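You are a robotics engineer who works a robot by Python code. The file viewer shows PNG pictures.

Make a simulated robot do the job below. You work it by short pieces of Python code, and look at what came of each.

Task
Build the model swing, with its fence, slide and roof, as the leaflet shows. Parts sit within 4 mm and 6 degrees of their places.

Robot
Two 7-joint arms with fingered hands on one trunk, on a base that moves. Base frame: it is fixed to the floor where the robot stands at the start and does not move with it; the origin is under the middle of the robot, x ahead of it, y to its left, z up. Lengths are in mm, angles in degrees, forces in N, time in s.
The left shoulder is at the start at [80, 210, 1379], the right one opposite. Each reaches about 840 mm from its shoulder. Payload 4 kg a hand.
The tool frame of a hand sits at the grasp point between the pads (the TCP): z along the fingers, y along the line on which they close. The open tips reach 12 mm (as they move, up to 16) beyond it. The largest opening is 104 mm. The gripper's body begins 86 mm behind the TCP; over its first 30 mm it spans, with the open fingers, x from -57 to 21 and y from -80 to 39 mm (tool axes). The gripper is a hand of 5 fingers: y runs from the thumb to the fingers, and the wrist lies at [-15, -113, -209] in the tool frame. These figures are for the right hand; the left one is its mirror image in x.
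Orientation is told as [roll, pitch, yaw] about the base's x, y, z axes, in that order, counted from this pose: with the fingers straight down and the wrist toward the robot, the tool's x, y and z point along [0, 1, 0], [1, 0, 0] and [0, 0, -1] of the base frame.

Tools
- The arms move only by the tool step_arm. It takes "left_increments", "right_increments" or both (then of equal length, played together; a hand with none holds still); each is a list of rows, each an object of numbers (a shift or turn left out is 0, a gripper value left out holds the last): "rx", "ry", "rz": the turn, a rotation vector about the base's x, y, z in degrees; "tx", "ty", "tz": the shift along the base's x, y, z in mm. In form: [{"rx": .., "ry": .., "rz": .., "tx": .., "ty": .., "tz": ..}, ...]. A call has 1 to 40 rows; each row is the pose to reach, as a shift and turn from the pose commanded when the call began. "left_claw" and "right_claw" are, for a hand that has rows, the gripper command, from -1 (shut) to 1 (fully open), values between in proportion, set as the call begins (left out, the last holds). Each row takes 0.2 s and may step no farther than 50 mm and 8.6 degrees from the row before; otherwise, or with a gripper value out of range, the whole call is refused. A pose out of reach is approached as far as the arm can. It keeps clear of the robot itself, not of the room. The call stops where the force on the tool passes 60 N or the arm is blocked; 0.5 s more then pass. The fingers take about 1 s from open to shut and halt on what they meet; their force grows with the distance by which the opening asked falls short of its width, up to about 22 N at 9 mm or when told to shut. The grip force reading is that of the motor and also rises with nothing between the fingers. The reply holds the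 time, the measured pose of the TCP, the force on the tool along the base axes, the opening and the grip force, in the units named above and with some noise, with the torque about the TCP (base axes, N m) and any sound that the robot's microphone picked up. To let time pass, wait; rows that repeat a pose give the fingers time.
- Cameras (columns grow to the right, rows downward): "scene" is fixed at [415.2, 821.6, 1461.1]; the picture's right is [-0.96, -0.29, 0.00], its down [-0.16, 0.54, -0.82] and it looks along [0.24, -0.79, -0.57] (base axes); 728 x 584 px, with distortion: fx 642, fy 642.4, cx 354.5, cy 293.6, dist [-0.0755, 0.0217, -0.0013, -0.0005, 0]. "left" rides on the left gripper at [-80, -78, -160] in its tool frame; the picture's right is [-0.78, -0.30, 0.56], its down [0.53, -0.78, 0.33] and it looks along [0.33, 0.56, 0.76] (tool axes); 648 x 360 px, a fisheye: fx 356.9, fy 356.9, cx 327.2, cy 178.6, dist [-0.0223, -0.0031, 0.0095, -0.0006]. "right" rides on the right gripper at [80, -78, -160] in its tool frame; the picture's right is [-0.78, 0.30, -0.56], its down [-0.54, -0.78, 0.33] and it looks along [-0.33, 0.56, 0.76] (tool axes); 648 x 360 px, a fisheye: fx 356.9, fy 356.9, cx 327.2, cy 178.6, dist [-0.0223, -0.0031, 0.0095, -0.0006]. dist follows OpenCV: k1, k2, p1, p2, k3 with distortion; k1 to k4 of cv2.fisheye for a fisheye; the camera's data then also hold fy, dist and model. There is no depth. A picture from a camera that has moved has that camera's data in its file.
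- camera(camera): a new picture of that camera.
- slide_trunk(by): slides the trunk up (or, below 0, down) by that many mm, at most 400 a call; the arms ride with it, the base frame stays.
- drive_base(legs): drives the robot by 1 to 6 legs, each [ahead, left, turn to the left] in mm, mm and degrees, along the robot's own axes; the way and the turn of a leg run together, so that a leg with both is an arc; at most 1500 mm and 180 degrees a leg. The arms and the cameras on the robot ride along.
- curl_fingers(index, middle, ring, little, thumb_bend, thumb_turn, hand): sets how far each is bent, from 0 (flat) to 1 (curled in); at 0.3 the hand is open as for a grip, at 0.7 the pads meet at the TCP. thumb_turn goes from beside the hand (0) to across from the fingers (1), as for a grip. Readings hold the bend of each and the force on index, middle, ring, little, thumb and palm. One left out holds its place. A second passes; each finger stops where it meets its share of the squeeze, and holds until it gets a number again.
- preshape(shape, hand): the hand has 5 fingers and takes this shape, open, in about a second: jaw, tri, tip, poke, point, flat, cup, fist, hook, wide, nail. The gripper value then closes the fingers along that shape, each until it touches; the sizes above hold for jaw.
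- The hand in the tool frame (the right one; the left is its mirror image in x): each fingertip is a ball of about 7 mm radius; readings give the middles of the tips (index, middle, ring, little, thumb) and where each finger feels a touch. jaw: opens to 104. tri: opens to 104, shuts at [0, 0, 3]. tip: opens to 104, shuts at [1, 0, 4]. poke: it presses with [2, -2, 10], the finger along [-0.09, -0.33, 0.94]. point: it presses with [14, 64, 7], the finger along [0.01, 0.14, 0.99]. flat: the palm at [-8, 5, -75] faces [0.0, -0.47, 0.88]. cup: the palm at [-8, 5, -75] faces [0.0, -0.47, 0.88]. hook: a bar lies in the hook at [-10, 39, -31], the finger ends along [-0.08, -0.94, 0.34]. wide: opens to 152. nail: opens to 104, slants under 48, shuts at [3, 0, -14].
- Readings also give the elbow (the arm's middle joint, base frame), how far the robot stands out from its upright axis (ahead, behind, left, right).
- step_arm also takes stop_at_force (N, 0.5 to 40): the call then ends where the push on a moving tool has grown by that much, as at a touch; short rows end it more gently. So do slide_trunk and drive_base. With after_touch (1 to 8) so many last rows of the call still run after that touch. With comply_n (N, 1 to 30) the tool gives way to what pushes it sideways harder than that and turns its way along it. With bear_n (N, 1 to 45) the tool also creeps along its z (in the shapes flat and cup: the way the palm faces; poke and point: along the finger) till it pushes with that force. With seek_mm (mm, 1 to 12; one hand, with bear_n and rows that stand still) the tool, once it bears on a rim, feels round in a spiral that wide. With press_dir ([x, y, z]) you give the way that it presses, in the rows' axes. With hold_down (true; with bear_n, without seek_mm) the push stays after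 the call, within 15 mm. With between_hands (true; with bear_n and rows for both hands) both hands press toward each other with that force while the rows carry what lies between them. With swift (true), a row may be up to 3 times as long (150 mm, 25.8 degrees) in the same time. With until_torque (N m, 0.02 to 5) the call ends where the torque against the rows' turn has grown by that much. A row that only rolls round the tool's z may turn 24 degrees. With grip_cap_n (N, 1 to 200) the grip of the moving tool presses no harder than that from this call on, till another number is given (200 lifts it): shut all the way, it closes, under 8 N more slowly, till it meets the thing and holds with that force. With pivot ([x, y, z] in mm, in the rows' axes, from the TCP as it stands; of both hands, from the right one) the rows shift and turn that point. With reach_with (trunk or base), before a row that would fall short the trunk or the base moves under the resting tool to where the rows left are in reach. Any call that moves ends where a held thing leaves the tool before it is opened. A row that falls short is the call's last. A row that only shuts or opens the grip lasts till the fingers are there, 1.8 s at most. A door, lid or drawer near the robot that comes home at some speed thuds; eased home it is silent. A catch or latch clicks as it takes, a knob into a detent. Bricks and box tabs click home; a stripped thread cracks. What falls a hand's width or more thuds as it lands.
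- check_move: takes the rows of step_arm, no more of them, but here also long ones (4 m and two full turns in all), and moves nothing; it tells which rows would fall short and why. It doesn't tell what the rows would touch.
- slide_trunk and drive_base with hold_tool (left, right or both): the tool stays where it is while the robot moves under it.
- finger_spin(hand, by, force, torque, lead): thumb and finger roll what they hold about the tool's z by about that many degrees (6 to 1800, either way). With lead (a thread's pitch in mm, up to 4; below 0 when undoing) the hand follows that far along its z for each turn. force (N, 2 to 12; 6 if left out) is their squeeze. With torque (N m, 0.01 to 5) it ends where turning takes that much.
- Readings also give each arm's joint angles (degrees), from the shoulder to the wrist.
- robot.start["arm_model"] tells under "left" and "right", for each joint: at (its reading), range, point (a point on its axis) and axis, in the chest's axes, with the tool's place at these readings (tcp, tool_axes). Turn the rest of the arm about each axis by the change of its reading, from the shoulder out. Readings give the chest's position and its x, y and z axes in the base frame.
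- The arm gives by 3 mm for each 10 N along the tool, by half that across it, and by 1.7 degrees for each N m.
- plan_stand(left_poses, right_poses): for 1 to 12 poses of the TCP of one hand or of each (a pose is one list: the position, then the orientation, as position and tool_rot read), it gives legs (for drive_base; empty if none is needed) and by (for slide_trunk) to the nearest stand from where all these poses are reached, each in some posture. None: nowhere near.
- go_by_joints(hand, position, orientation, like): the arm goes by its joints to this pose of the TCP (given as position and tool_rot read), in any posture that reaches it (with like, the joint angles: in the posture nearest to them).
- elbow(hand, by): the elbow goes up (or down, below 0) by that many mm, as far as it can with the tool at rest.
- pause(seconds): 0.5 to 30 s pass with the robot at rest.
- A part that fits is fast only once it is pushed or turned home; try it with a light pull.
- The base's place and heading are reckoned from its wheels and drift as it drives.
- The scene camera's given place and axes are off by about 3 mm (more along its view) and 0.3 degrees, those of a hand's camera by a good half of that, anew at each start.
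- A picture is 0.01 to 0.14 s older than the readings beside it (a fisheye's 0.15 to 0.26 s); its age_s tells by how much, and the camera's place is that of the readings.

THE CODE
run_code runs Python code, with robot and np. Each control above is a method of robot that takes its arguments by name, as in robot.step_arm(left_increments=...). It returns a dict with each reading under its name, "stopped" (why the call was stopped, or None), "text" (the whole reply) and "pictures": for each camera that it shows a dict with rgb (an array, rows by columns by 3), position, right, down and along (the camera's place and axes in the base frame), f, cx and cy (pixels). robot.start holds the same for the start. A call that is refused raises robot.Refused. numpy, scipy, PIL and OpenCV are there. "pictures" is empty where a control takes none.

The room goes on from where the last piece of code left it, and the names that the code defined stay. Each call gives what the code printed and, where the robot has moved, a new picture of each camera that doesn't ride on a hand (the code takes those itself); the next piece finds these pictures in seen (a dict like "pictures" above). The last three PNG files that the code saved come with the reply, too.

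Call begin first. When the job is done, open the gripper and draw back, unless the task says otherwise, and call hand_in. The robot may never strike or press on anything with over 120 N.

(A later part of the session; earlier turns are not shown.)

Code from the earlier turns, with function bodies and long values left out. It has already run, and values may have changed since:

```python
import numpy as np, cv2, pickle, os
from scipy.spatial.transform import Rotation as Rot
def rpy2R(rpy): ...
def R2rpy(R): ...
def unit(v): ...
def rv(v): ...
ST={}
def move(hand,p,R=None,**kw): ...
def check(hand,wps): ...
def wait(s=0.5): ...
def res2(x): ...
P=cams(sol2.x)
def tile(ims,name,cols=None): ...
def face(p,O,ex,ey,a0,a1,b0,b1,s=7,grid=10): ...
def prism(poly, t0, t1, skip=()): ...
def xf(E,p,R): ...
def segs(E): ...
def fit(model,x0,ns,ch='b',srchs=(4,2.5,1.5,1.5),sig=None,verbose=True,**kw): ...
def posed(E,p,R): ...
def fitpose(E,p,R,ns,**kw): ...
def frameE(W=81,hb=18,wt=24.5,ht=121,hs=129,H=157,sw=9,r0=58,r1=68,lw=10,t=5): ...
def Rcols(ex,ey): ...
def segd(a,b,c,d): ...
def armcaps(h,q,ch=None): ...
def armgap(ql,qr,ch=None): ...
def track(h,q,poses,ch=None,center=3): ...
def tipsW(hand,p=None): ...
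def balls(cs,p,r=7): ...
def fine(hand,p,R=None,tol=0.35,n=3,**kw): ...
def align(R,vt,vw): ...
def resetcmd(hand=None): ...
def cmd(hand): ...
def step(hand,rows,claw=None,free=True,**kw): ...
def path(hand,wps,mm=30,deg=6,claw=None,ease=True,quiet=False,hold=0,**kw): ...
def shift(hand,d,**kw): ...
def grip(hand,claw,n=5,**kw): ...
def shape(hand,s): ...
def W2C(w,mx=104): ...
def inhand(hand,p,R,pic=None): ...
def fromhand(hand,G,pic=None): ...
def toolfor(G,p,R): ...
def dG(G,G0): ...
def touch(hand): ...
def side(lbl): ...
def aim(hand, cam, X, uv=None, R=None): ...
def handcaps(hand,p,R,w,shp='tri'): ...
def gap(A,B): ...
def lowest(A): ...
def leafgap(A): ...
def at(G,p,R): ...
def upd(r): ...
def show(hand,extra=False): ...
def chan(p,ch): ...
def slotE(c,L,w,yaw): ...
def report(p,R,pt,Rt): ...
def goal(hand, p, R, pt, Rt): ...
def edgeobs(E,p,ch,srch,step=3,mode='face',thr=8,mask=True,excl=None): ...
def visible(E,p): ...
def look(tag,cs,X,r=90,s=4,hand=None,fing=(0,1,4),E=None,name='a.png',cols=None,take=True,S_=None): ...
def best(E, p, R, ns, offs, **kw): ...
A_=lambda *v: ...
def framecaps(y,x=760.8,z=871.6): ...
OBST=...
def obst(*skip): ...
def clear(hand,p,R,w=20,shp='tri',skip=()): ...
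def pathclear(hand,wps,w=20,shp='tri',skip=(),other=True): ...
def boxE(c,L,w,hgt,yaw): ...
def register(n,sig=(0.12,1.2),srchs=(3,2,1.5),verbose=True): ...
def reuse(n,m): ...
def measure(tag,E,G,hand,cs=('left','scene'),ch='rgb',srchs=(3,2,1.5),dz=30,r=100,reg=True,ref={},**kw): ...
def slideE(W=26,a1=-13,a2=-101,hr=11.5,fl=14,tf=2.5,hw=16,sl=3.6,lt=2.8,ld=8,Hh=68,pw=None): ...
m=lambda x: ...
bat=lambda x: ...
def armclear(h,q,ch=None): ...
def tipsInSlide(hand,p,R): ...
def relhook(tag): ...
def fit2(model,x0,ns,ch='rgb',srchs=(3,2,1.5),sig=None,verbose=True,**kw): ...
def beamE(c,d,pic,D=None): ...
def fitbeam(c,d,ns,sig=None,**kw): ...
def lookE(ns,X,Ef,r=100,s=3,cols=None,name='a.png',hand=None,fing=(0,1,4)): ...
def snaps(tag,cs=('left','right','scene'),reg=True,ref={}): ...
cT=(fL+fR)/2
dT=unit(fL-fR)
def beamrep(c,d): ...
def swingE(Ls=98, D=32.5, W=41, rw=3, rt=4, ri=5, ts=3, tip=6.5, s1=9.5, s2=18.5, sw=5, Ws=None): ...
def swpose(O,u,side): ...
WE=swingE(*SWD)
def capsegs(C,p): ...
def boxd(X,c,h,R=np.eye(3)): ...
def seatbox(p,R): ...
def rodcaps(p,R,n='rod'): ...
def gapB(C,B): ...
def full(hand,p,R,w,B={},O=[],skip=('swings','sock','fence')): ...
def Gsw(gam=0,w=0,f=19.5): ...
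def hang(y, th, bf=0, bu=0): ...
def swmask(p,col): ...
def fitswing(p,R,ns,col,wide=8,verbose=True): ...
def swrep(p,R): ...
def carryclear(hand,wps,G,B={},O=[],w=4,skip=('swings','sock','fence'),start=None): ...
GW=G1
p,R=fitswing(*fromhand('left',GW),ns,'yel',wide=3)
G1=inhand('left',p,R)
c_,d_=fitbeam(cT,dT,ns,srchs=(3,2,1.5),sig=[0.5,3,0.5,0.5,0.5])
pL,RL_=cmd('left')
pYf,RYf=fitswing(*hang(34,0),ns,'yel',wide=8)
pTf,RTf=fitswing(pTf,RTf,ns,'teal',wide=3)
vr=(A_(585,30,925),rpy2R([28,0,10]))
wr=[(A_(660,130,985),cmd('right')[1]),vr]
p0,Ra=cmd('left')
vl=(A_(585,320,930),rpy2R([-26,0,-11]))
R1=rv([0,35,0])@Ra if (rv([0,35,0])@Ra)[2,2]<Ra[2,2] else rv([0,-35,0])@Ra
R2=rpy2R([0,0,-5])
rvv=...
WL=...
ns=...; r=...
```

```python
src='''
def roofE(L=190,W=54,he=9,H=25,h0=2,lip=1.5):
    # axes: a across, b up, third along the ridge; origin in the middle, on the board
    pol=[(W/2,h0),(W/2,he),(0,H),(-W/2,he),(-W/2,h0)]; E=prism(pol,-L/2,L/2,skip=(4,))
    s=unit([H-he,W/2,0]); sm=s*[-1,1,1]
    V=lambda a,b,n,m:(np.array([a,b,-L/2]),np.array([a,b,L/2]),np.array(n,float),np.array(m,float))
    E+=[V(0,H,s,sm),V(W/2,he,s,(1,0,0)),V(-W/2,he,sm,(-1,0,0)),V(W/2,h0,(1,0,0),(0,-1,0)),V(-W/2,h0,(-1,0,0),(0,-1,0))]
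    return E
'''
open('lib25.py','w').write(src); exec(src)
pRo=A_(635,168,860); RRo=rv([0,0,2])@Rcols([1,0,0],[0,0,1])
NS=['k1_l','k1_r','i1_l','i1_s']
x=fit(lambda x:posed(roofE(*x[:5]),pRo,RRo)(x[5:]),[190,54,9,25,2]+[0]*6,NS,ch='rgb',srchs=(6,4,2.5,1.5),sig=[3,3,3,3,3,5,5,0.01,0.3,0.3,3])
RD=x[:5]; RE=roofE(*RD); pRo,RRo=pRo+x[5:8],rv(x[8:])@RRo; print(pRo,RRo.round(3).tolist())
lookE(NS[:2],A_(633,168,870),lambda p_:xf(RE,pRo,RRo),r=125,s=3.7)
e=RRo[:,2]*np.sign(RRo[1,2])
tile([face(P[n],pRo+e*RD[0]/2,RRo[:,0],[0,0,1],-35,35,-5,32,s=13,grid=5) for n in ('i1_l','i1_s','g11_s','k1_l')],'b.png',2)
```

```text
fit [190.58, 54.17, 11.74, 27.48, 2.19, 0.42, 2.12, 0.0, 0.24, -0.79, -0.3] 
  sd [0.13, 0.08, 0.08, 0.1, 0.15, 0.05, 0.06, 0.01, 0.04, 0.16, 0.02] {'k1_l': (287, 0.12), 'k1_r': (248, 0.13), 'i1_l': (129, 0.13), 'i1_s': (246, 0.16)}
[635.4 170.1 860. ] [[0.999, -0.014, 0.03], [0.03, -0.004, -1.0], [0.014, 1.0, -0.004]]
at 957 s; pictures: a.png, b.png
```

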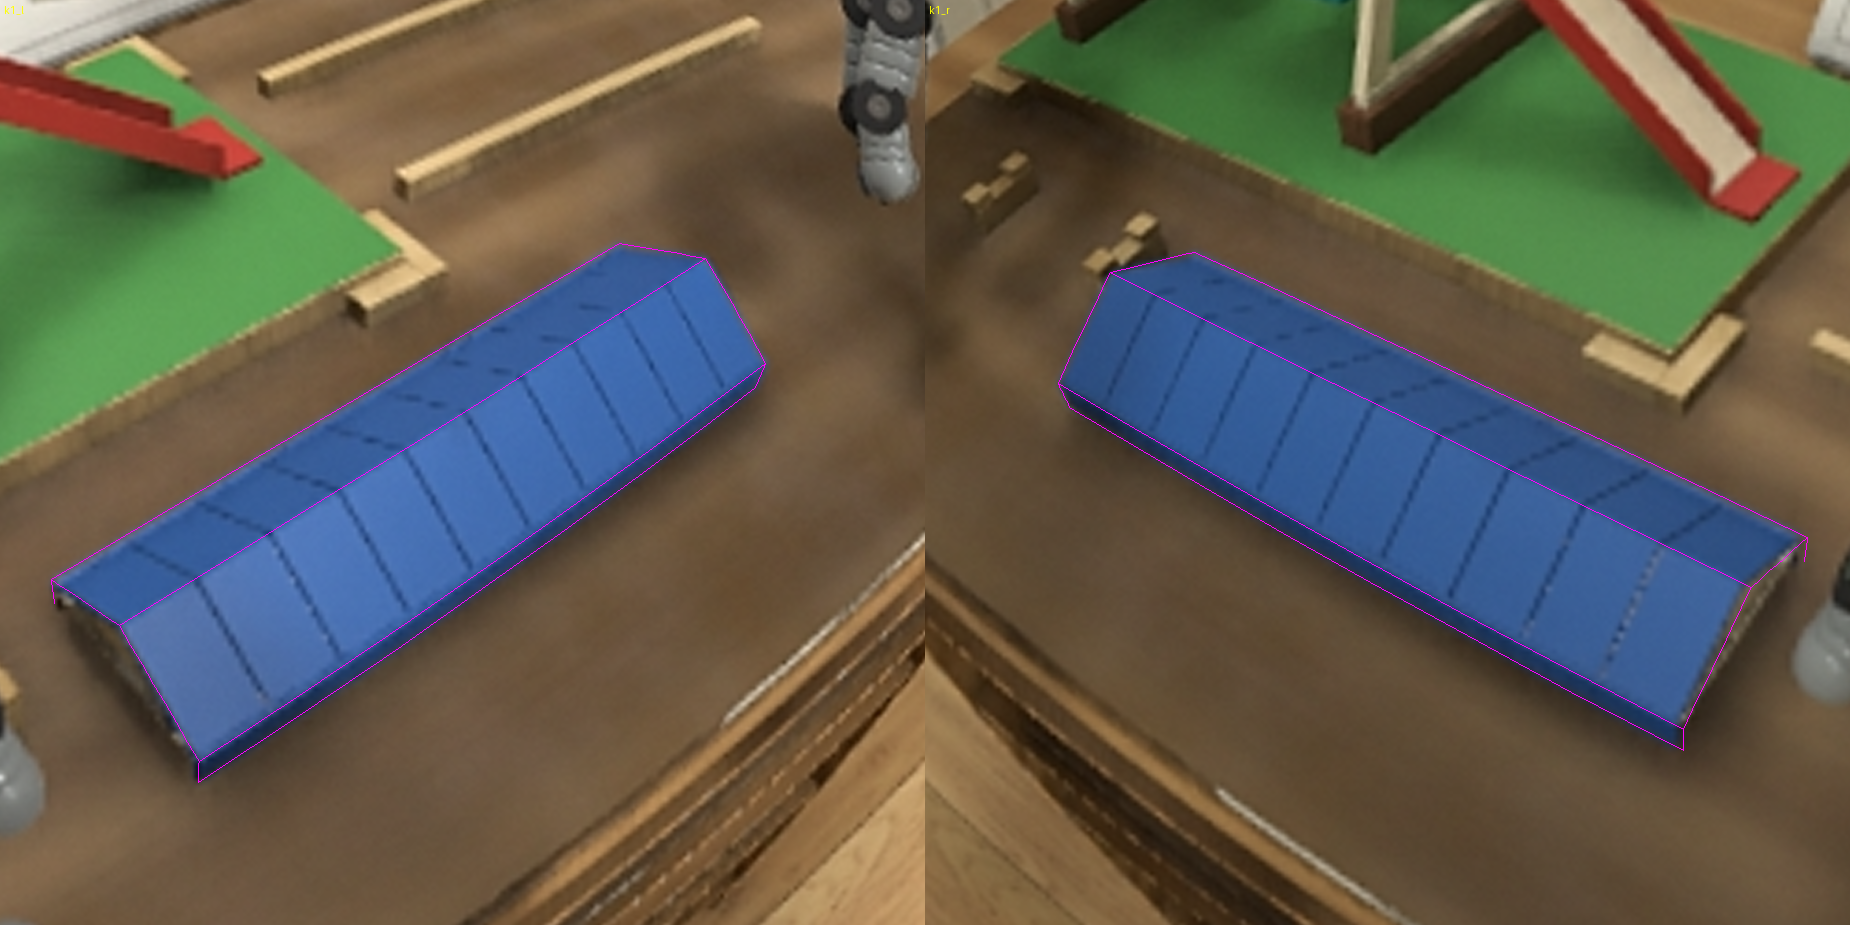

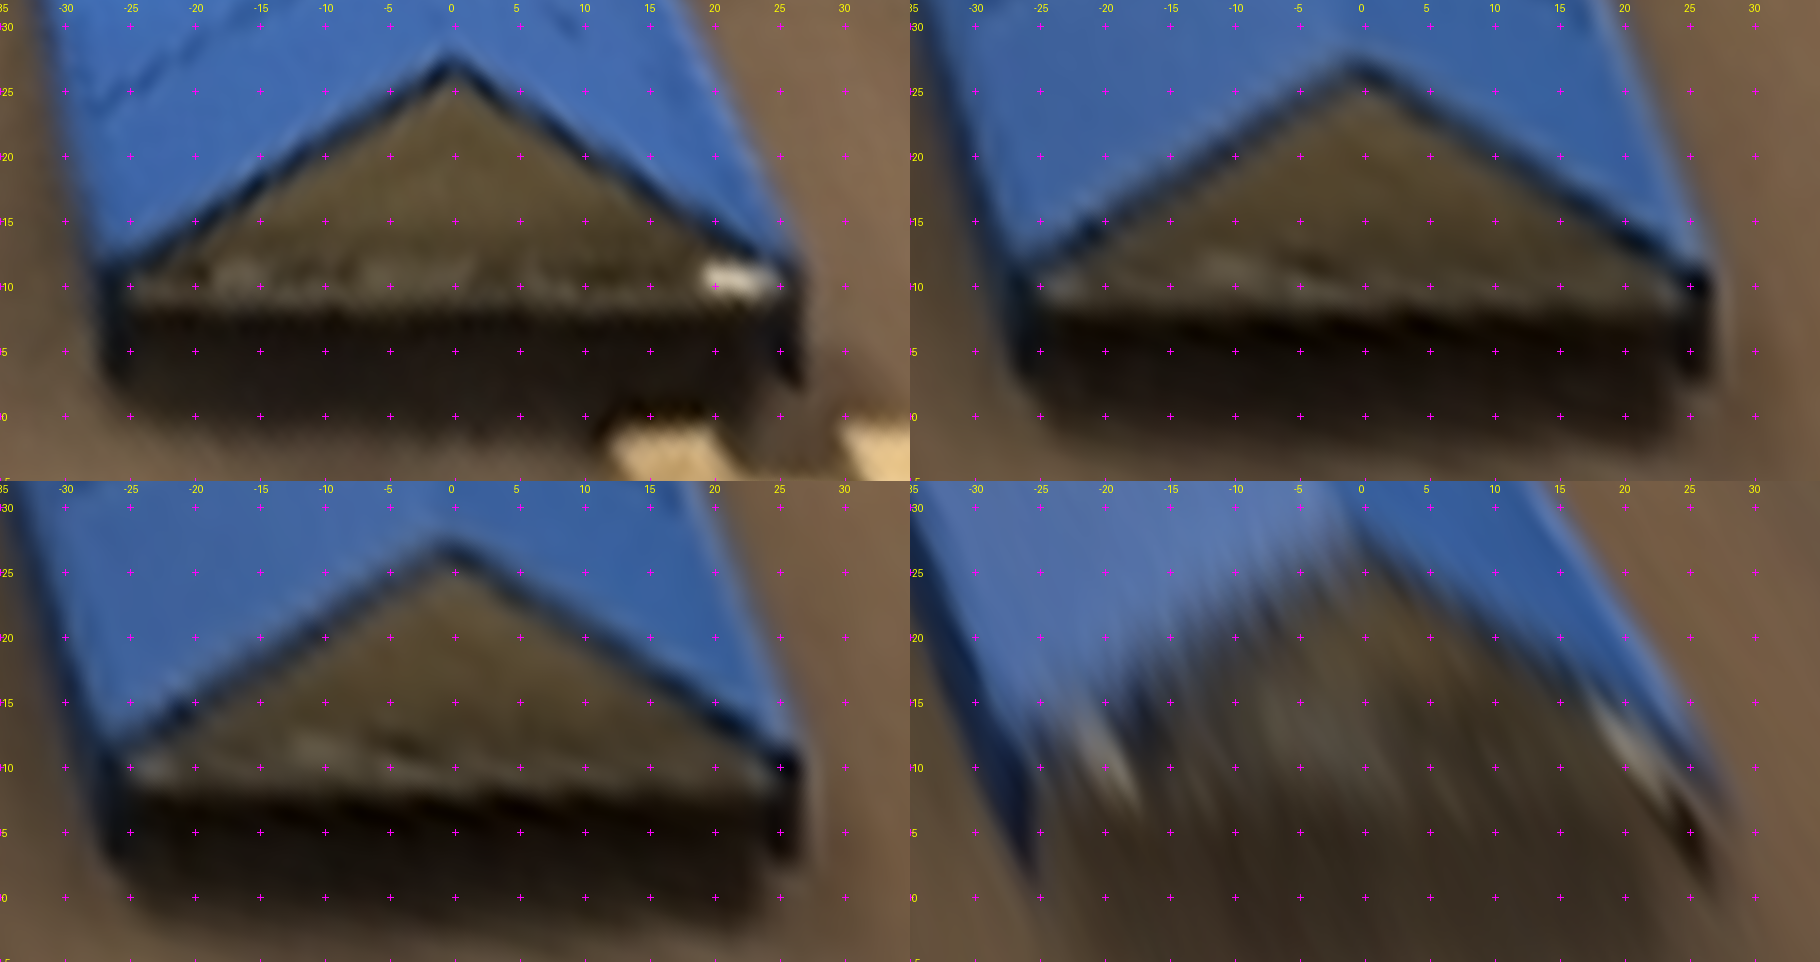

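```python
RRo=rv([0,0,1.7])@Rcols([1,0,0],[0,0,1]); pRo=A_(635.3,170.1,860)
Rg=rpy2R([0,-1,1.7]); pg=A_(635.8,170.1,873.0)
vr=aim('right',np.array((560,-60,1040.)),(635,170,870),(170,170),rpy2R([45,0,10])); vr=(vr[0]+[0,0,max(0,900-vr[0][2])],vr[1])
print(vr[0],R2rpy(vr[1]),full('right',*vr,40),gap(handcaps('left',pg,Rg,70),handcaps('right',*vr,40)))
print(full('left',pg,Rg,70,skip=('roof','sock','fence','swings')))
pathclear('right',[vr],40); move('right',*vr)
wl=[(A_(610,250,955),rpy2R([-10,0,-3])),(pg+[0,0,50],Rg),(pg+[0,0,24],Rg)]; pathclear('left',wl,70); r=check('left',wl+[(pg,Rg)])
if r['text'].startswith('every row'):
    path('left',wl,mm=20,claw=W2C(70)); show('left',True)
    ns=snaps('k2',('left','right'),reg=False)
    p,R=fitpose(RE,pRo,RRo,['k2_l'],ch='rgb',srchs=(4,2.5,1.5),sig=[2,2,0.3,0.2,0.2,0.5]); print('left sees roof shifted',(p-pRo).round(1))
    lookE(ns,pg,lambda p_:xf(RE,p,R),r=120,s=3.8,hand='left')
```

```text
[625.2  19.8 900. ] [48.  -0.6 11.3] ((23.7, 'md0', 'board'), (39.0, 'ix0', 'roof')) (np.float64(109.0), 'cam', 'cam')
((1.6, 'th0', 'board'), (46.2, 'md2', 'slide'))
least gap (np.float64(38.5), 'ix0', 'roof', [612.0, 23.0, 908.0]) lowest (np.float64(883.7), 'md0')
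right pos [624.4, 18.2, 900.0] rot [47.8, -0.6, 11.4] F [0.6, -0.5, -0.7] w 40.5 gf 0.1 ff [0.0, 0.0, 0.0, 0.0, 0.0, 0.0] 
   err [-0.8 -1.6  0. ] 0.2 deg
least gap (np.float64(18.2), 'th0', 'roof', [636.0, 170.0, 897.0]) lowest (np.float64(885.6), 'th0')
every row is in reach
left fingertips at the last pose, as now bent (base frame): [[649.0, 163.0, 870.0], [649.0, 179.0, 870.0], [627.0, 196.0, 929.0], [626.0, 208.0, 936.0], [622.0, 170.0, 871.0]]
left pos [636.7, 170.5, 898.7] rot [0.2, -0.9, 1.8] F [-0.4, 0.0, 0.5] w 73.3 gf 0.1 ff [0.0, 0.1, 0.2, 0.0, 0.0, 0.1] 
   err [0.9 0.4 1.7] 0.2 deg
left pos [636.7, 170.5, 898.7] rot [0.2, -0.9, 1.8] F [-0.4, 0.0, 0.5] w 73.3 gf 0.1 ff [0.0, 0.1, 0.2, 0.0, 0.0, 0.1] 
   q [30.6, 42.4, -85.4, 104.7, 9.0, -88.0, 64.0] elbow [412.5, 448.6, 1020.8] chest [173.0, 118.8, 1241.6]
fit [-0.56, -0.4, -0.5, 0.07, 0.29, -0.18] 
  sd [0.11, 0.06, 0.23, 0.16, 0.15, 0.07] {'k2_l': (132, 0.09)}
left sees roof shifted [-0.6 -0.4 -0.5]
at 963 s; pictures: scene, a.png
```

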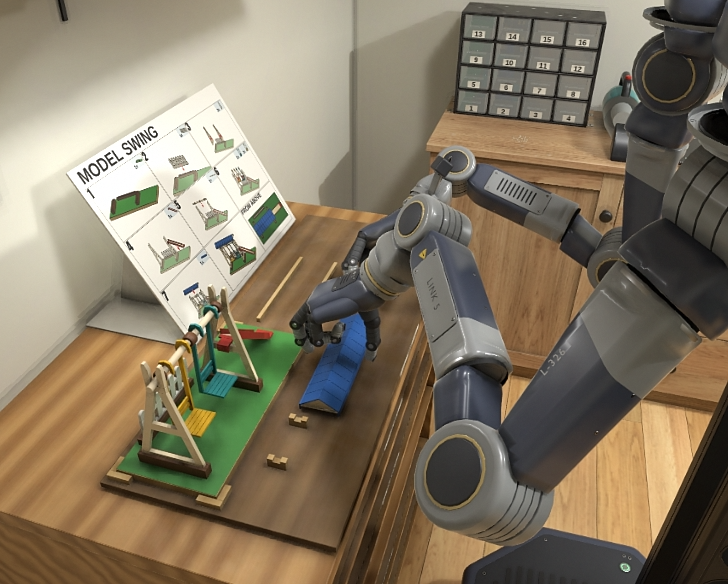

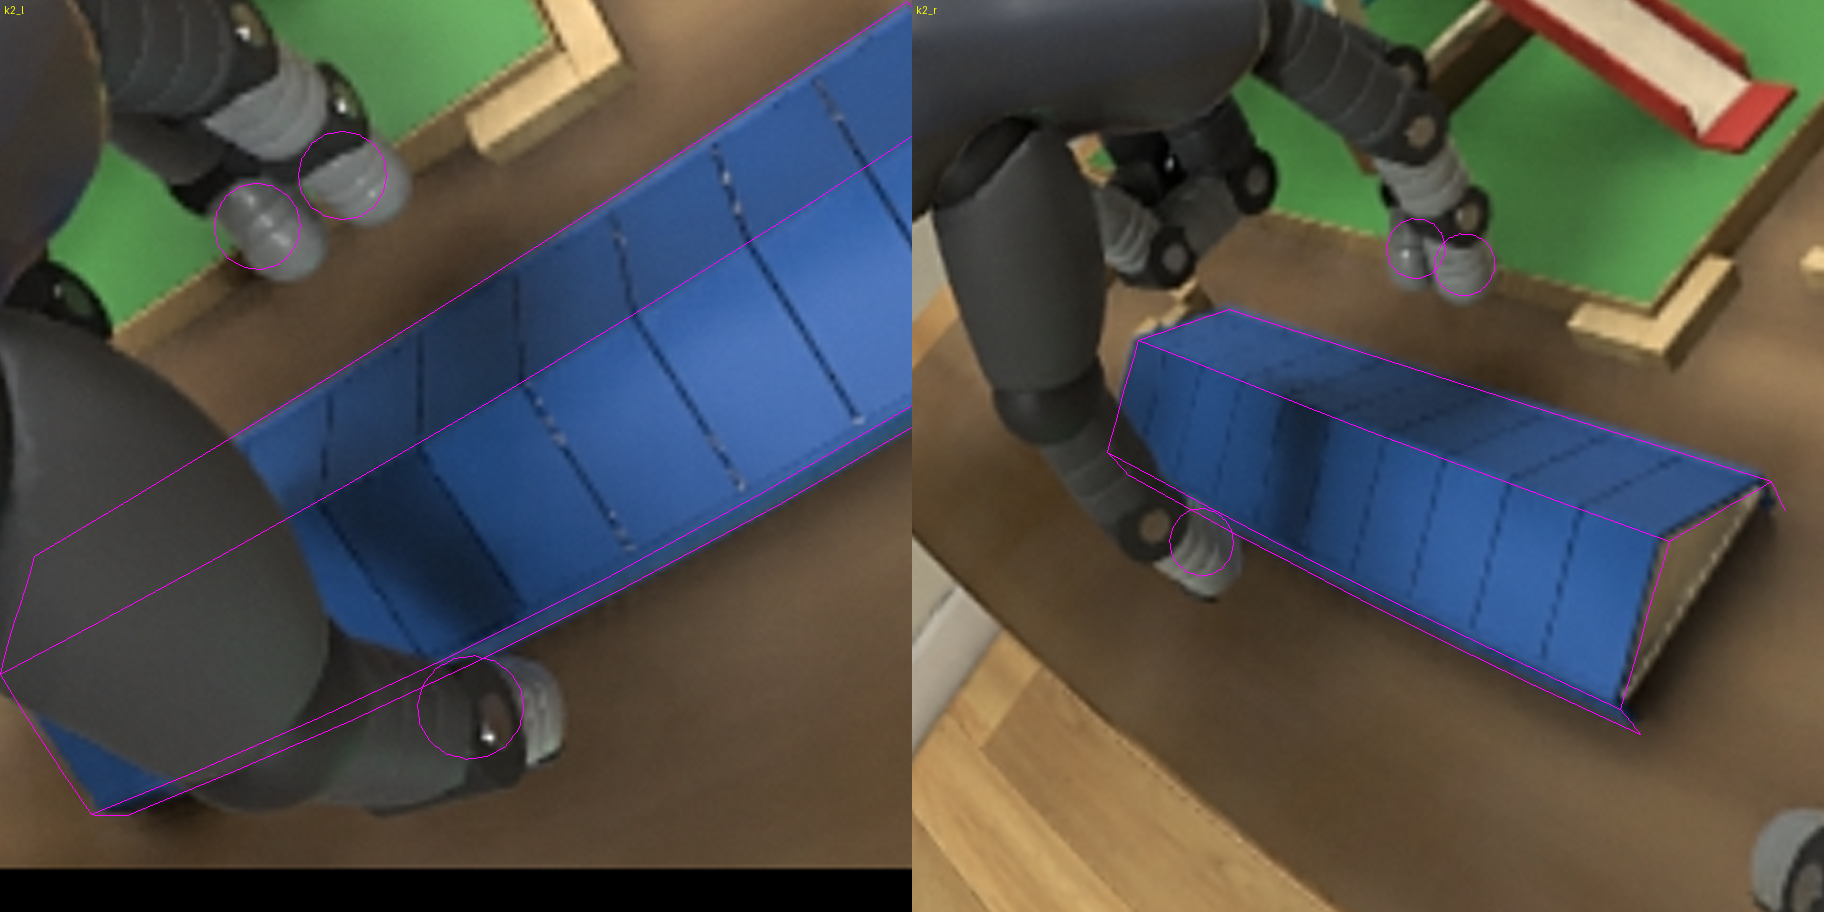

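```python
grip('left',W2C(63),4)
pg=A_(635.3,169.8,873.0)
move('left',pg+[0,0,8],Rg,mm=4,stop_at_force=2.5)
r=move('left',pg+[0,0,0.5],Rg,mm=0.7,ease=False,stop_at_force=2.5,hold=2)
ns=snaps('k3',('left','right'),reg=False); print(ST['left_mean force'],tipsW('left')[[0,1,4]].round(1).tolist())
lookE(ns,pg,lambda p_:xf(RE,p,R),r=100,s=4.4,hand='left')
```

```text
left pos [636.4, 170.3, 898.8] rot [0.2, -0.9, 1.8] F [-0.1, -0.1, -0.8] w 62.9 gf 0.0 ff [0.1, 0.0, 0.0, 0.1, 0.1, 0.0] 
left pos [634.6, 171.2, 881.5] rot [0.2, -0.9, 1.8] F [-0.1, -0.1, 0.4] w 62.9 gf 0.1 ff [0.1, 0.0, 0.1, 0.0, 0.0, 0.0] 
   err [-0.7  1.4  0.5] 0.2 deg
left pos [633.1, 168.9, 873.8] rot [0.2, -0.9, 1.8] F [-0.5, 0.1, 0.6] w 63.0 gf 0.0 ff [0.1, 0.0, 0.0, 0.0, 0.1, 0.0] 
   err [-2.2 -0.9  0.3] 0.2 deg
[0.34, 0.19, 0.29] [[671.4, 161.9, 870.3], [671.9, 177.9, 870.1], [593.5, 167.4, 870.3]]
at 970 s; pictures: scene, a.png
```

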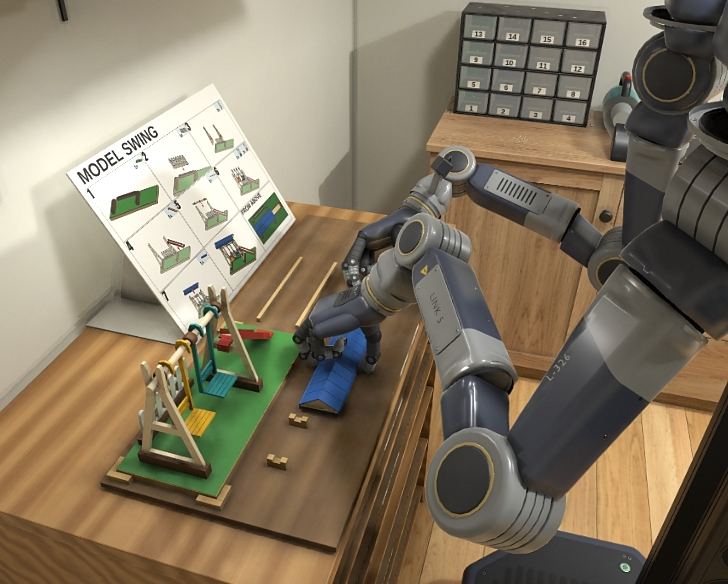

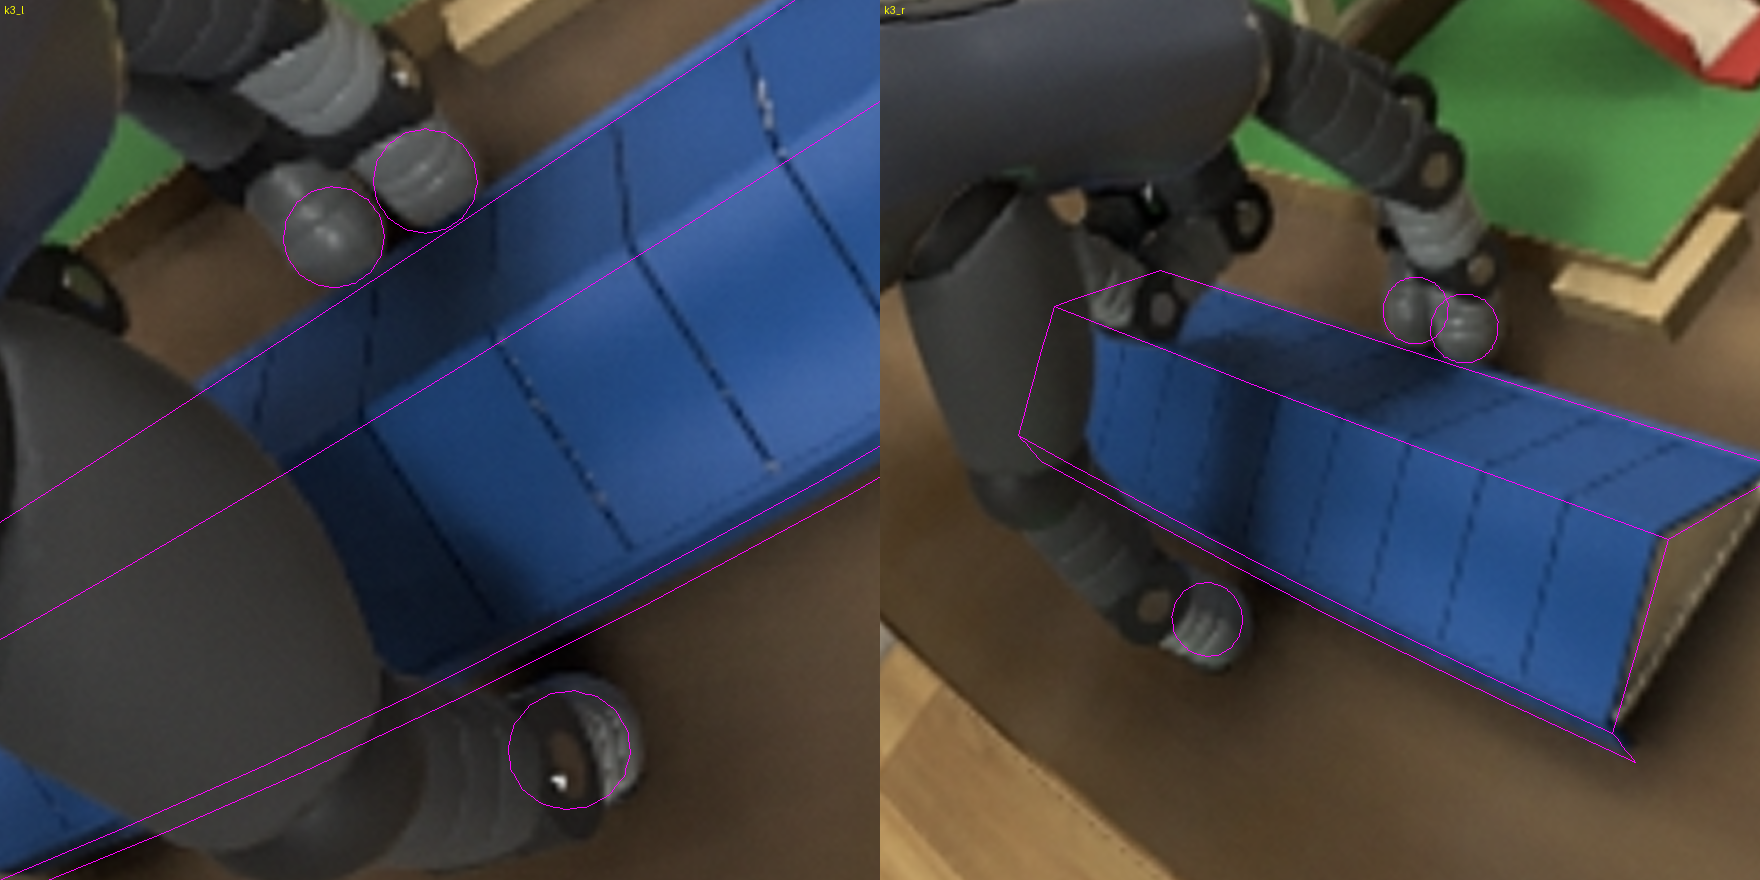

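```python
r=move('left',A_(635.5,169.8,871.5),Rg,mm=0.5,ease=False,stop_at_force=3,hold=2)
wait(0.5); print(ST['left_mean force'],tipsW('left')[[0,1,4]].round(1).tolist()); show('left')
```

```text
>> stopped in row 5 (left hand): the force on the tool changed by as much as was asked; the commanded pose now lies on the row's line, as far along as the tool got
left pos [635.4, 169.0, 872.4] rot [0.2, -0.9, 1.8] F [0.3, 0.3, -0.4] w 63.1 gf 0.0 ff [0.0, 0.0, 0.1, 0.1, 0.0, 0.0] STOPPED
   err [-0.1 -0.8  0.9] 0.2 deg
[0.13, -0.55, 1.15] [[673.5, 162.5, 868.5], [674.0, 178.5, 868.4], [595.6, 168.0, 868.6]]
left pos [635.2, 169.4, 872.1] rot [0.1, -0.8, 1.8] F [0.2, 0.7, 1.5] w 62.9 gf 0.1 ff [0.1, 0.0, 0.0, 0.1, 1.0, 0.0] 
   touch [None, None, None, None, [-3.7, -43.9, 11.2]] tips [[-8.1, 38.0, 4.1], [7.9, 39.0, 4.3], [-0.2, -39.7, 2.9]]
at 972 s; pictures: scene
```

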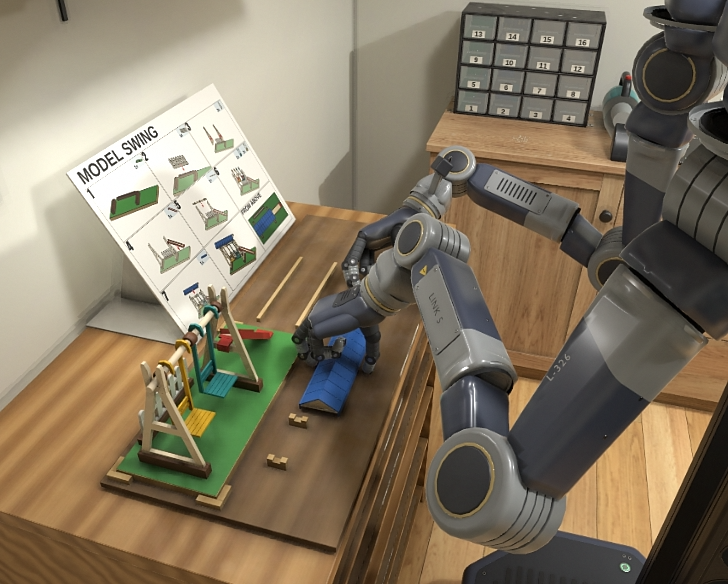

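```python
grip('left',-1,7,grip_cap_n=6); grip('left',-1,3,grip_cap_n=10)
ns=snaps('k4',('left','right'),reg=False)
p,R=fitpose(RE,pRo,RRo,['k4_l'],ch='rgb',srchs=(4,2.5,1.5),sig=[2,2,0.3,0.2,0.2,1]); GO=inhand('left',p,R)
shift('left',[0,0,10],mm=3); wait(1.5)
ns=snaps('k5',('left','right'),reg=False); print(ST['left_mean force']); show('left')
p,R=fitpose(RE,*fromhand('left',GO),['k5_l'],ch='rgb',srchs=(4,2.5,1.5),sig=[1,1,1,2,2,2]); dG(inhand('left',p,R),GO)
lookE(ns,pg,lambda p_:xf(RE,p,R),r=120,s=3.8,hand='left')
```

```text
left pos [634.4, 168.7, 872.8] rot [0.2, -0.8, 1.8] F [-0.4, 0.2, 1.4] w 49.1 gf 5.7 ff [2.9, 2.7, 0.0, 0.0, 7.2, 0.1] 
   touch [[-8.7, 25.2, 4.1], [8.1, 24.9, 4.5], None, None, [-1.1, -31.2, 4.9]] tips [[-8.9, 29.8, 4.2], [7.8, 30.7, 3.9], [0.3, -34.5, 3.0]]
left pos [634.4, 168.9, 873.0] rot [0.2, -0.7, 1.8] F [-0.4, 0.5, 2.1] w 48.1 gf 10.2 ff [4.9, 4.5, 0.0, 0.0, 11.4, 0.0] 
   touch [[-7.3, 25.0, 4.0], [9.5, 25.2, 3.8], None, None, [-1.5, -31.4, 5.1]] tips [[-8.7, 30.1, 4.9], [9.1, 29.8, 4.5], [-0.9, -35.3, 2.9]]
fit [1.97, -0.13, -5.96, -0.02, -4.83, -0.25] 
  sd [0.25, 0.11, 0.8, 0.2, 0.44, 0.09] {'k4_l': (78, 0.11)}
left pos [634.7, 169.8, 883.8] rot [0.1, -0.8, 1.8] F [-0.5, 0.6, -0.8] w 48.1 gf 10.1 ff [5.0, 4.5, 0.0, 0.1, 9.5, 0.0] 
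   touch [[-8.0, 25.4, 3.9], [8.8, 24.9, 4.2], None, None, [0.0, -28.7, 3.1]] tips [[-8.7, 30.1, 4.9], [9.1, 29.8, 4.5], [-0.9, -35.3, 2.9]]
   err [-0.7  0.8  1.4] 0.1 deg
[0.31, -0.22, -0.46]
left pos [634.6, 169.8, 883.7] rot [0.1, -0.8, 1.8] F [-0.2, -0.3, -0.2] w 47.8 gf 10.1 ff [4.7, 4.9, 0.0, 0.0, 9.7, 0.0] 
   touch [[-8.7, 25.4, 3.7], [9.2, 25.7, 4.6], None, None, [0.5, -28.5, 3.2]] tips [[-9.1, 29.6, 4.3], [7.5, 30.1, 4.2], [1.2, -34.0, 2.6]]
fit [1.37, -0.86, -3.5, -0.58, 2.93, -0.85] 
  sd [0.18, 0.1, 0.3, 0.24, 0.2, 0.13] {'k5_l': (105, 0.1)}
in-hand change: shift [-0.9  1.3  3.5] turn (tool axes) [ 2.9 -0.5  0.8]
at 979 s; pictures: scene, a.png
```

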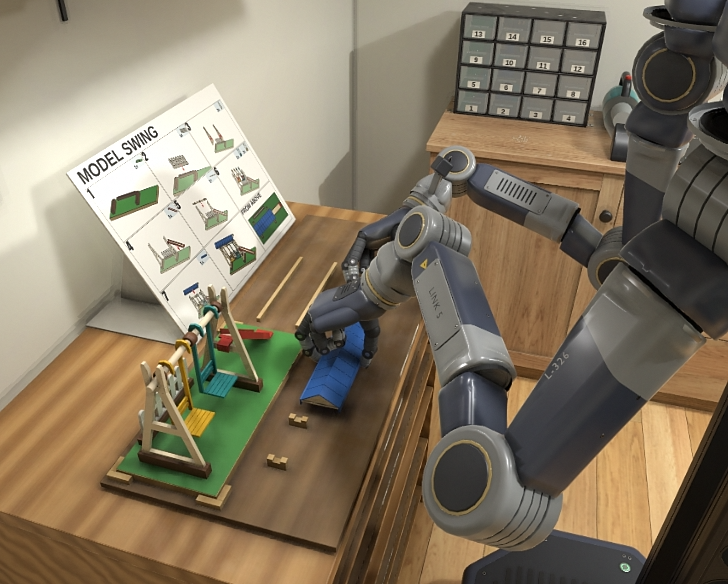

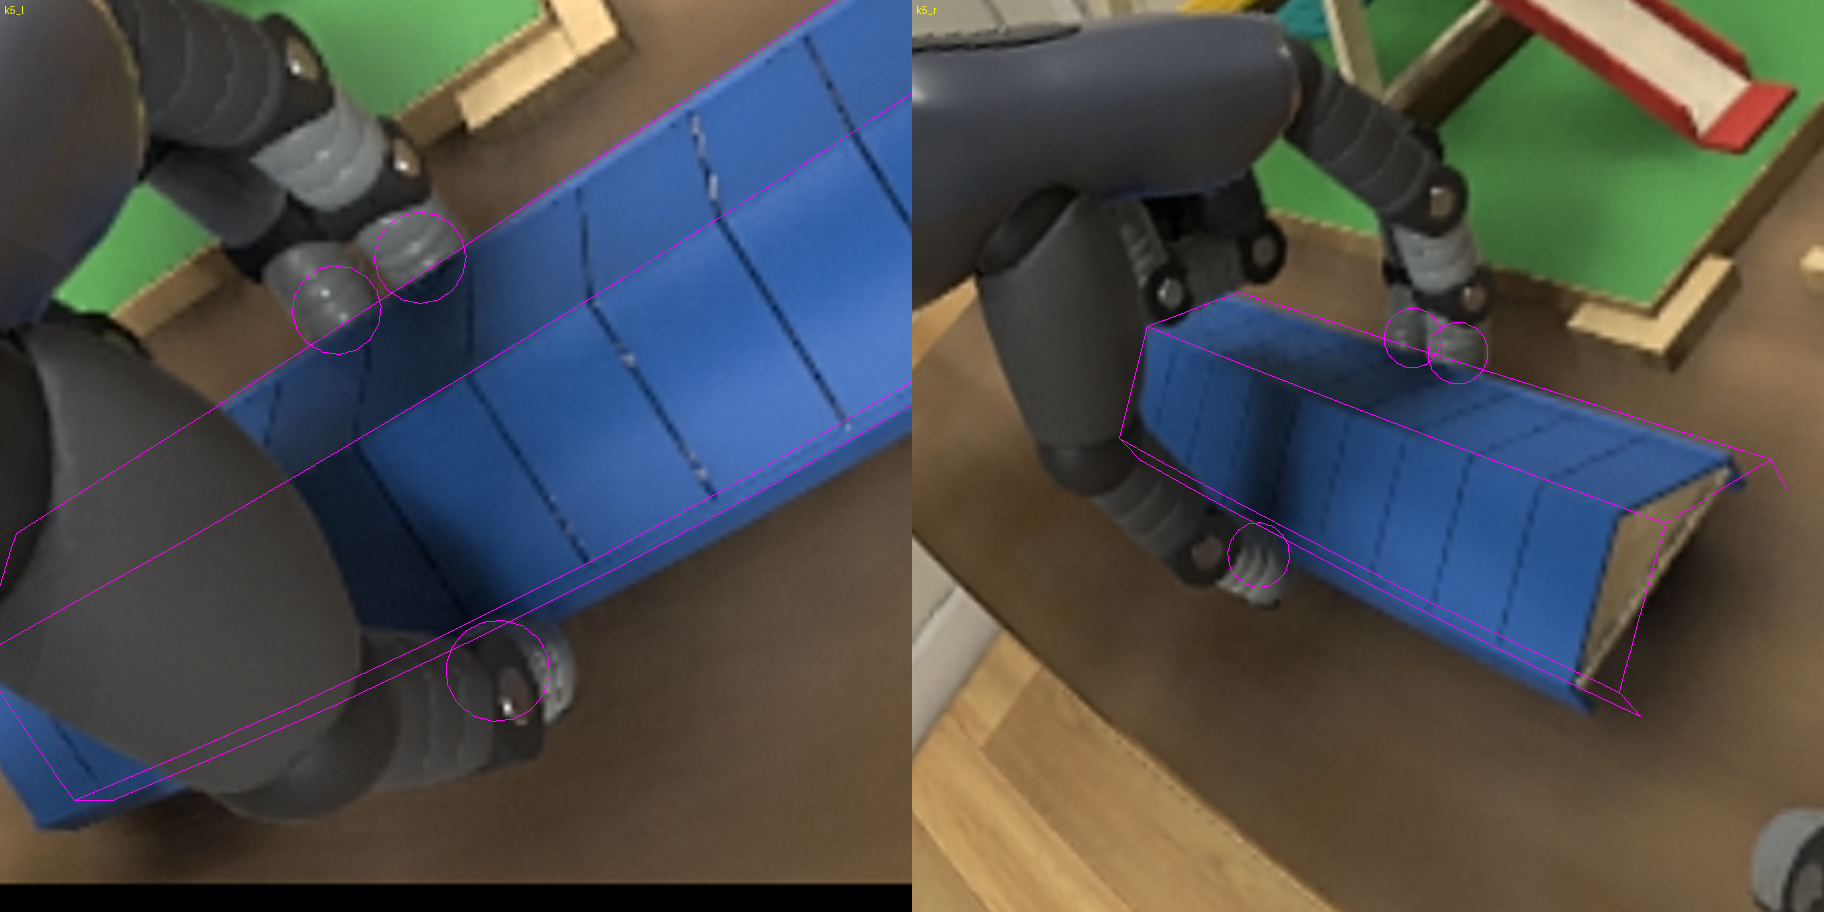

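```python
GO=inhand('left',pRo+[-2.3,-0.3,0],RRo,P['k4_l'])
reuse('k5_r','k5_r'); register('k5_r')
p,R=best(RE,*fromhand('left',GO),['k5_l','k5_r'],[(0,0,0),(-1.5,0,0),(0,0,2),(0,0,-2),(0,0,0,0,3,0),(0,0,0,0,-3,0)],sig=[2,2,2,3,3,3])
dG(inhand('left',p,R),GO); GO=inhand('left',p,R)
print('tips in roof',((tipsW('left')[[0,1,4]]-p)@R).round(1).tolist())
lookE(ns,pg,lambda p_:xf(RE,p,R),r=120,s=3.8,hand='left')
```

```text
k5_r registered: n 169 med 0.28 model seen shifted by [0.4 0.2 0.4]
  start (0, 0, 0) score 176 shift [-0.8 -0.3 -0.4] turn [-1.4  0.2 -1.2]
  start (-1.5, 0, 0) score 175 shift [-0.9 -0.2 -0.2] turn [-1.3  0.3 -1.1]
  start (0, 0, 2) score 102 shift [ 0.4 -0.5 -2. ] turn [-1.8  3.6 -1.2]
  start (0, 0, -2) score 175 shift [-0.6 -0.4 -0.8] turn [-1.6  0.1 -1.3]
  start (0, 0, 0, 0, 3, 0) score 108 shift [-3.5  1.1  4.7] turn [1.8 3.8 1. ]
  start (0, 0, 0, 0, -3, 0) score 174 shift [-0.8 -0.2 -0.1] turn [-1.2  0.3 -1.1]
in-hand change: shift [-0.2 -0.8  0.3] turn (tool axes) [ 0.3 -1.4  1.1]
tips in roof [[31.9, 9.3, 9.4], [32.0, 9.9, -7.2], [-32.0, 10.2, 0.5]]
at 979 s; pictures: a.png
```

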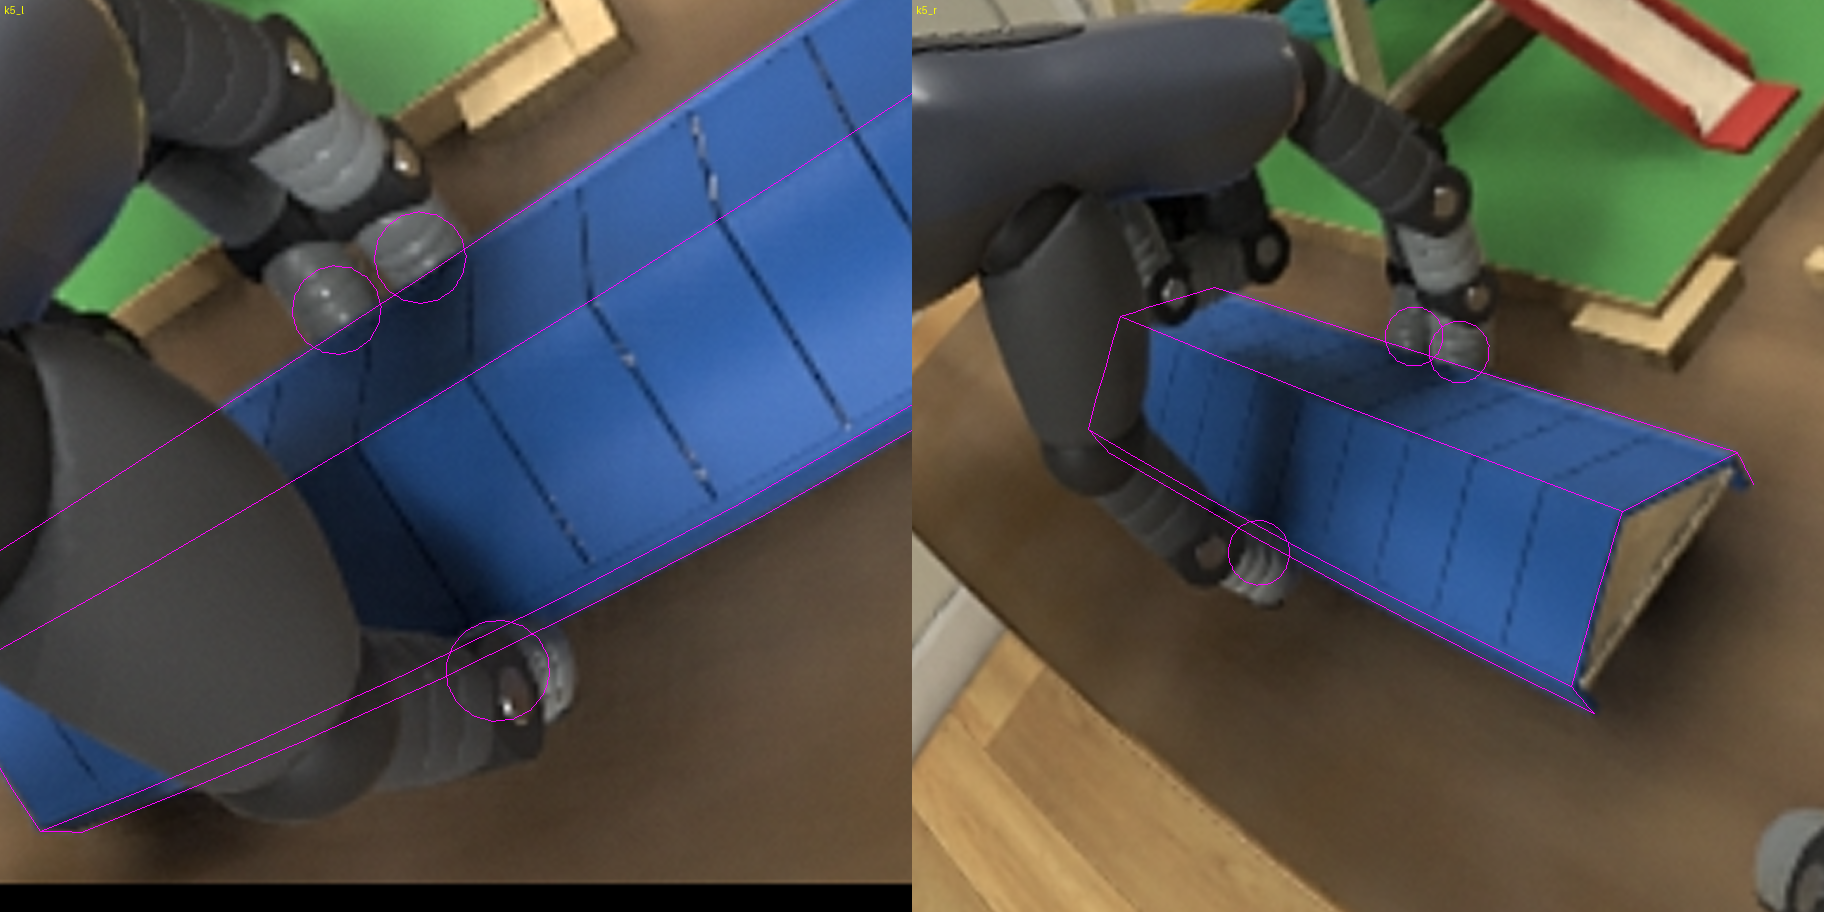

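```python
wait(15); show('left')
ns=snaps('k6',('left','right'),reg=False,ref={'right':'k5_r'})
p2,R2=fitpose(RE,p,R,ns,ch='rgb',srchs=(2,1.5),sig=[2,2,2,3,3,3])
a=P['k5_l']['rgb'].astype(float); b=P['k6_l']['rgb'].astype(float)
for n in ('k5_r','k6_r'):
    q,Q=fitpose(RE,p,R,[n],ch='rgb',srchs=(2,1.5),sig=[0.1,0.1,2,3,3,0.1],verbose=False); print(n,(q-p).round(2),Rot.from_matrix(Q@R.T).as_rotvec(degrees=True).round(2))
lookE(ns,pg,lambda p_:xf(RE,p,R),r=120,s=3.8,hand='left')
```

```text
left pos [634.6, 169.8, 883.7] rot [0.1, -0.8, 1.8] F [0.4, -0.2, -0.7] w 47.8 gf 10.3 ff [4.8, 5.1, 0.0, 0.1, 9.7, 0.0] 
   touch [[-8.7, 24.9, 4.8], [8.2, 24.9, 4.1], None, None, [-0.6, -28.6, 3.0]] tips [[-9.1, 29.6, 4.3], [7.5, 30.1, 4.2], [0.2, -33.8, 3.2]]
fit [0.14, -0.5, -0.4, -0.02, -0.35, 0.51] 
  sd [0.15, 0.09, 0.27, 0.17, 0.15, 0.09] {'k6_l': (115, 0.22), 'k6_r': (161, 0.32)}
k5_r [-0.1 -0.  -0.3] [-0.1 -0.6  0. ]
k6_r [-0.2 -0.7 -0.1] [ 0.1 -0.7  0.6]
at 995 s; pictures: scene, a.png
```

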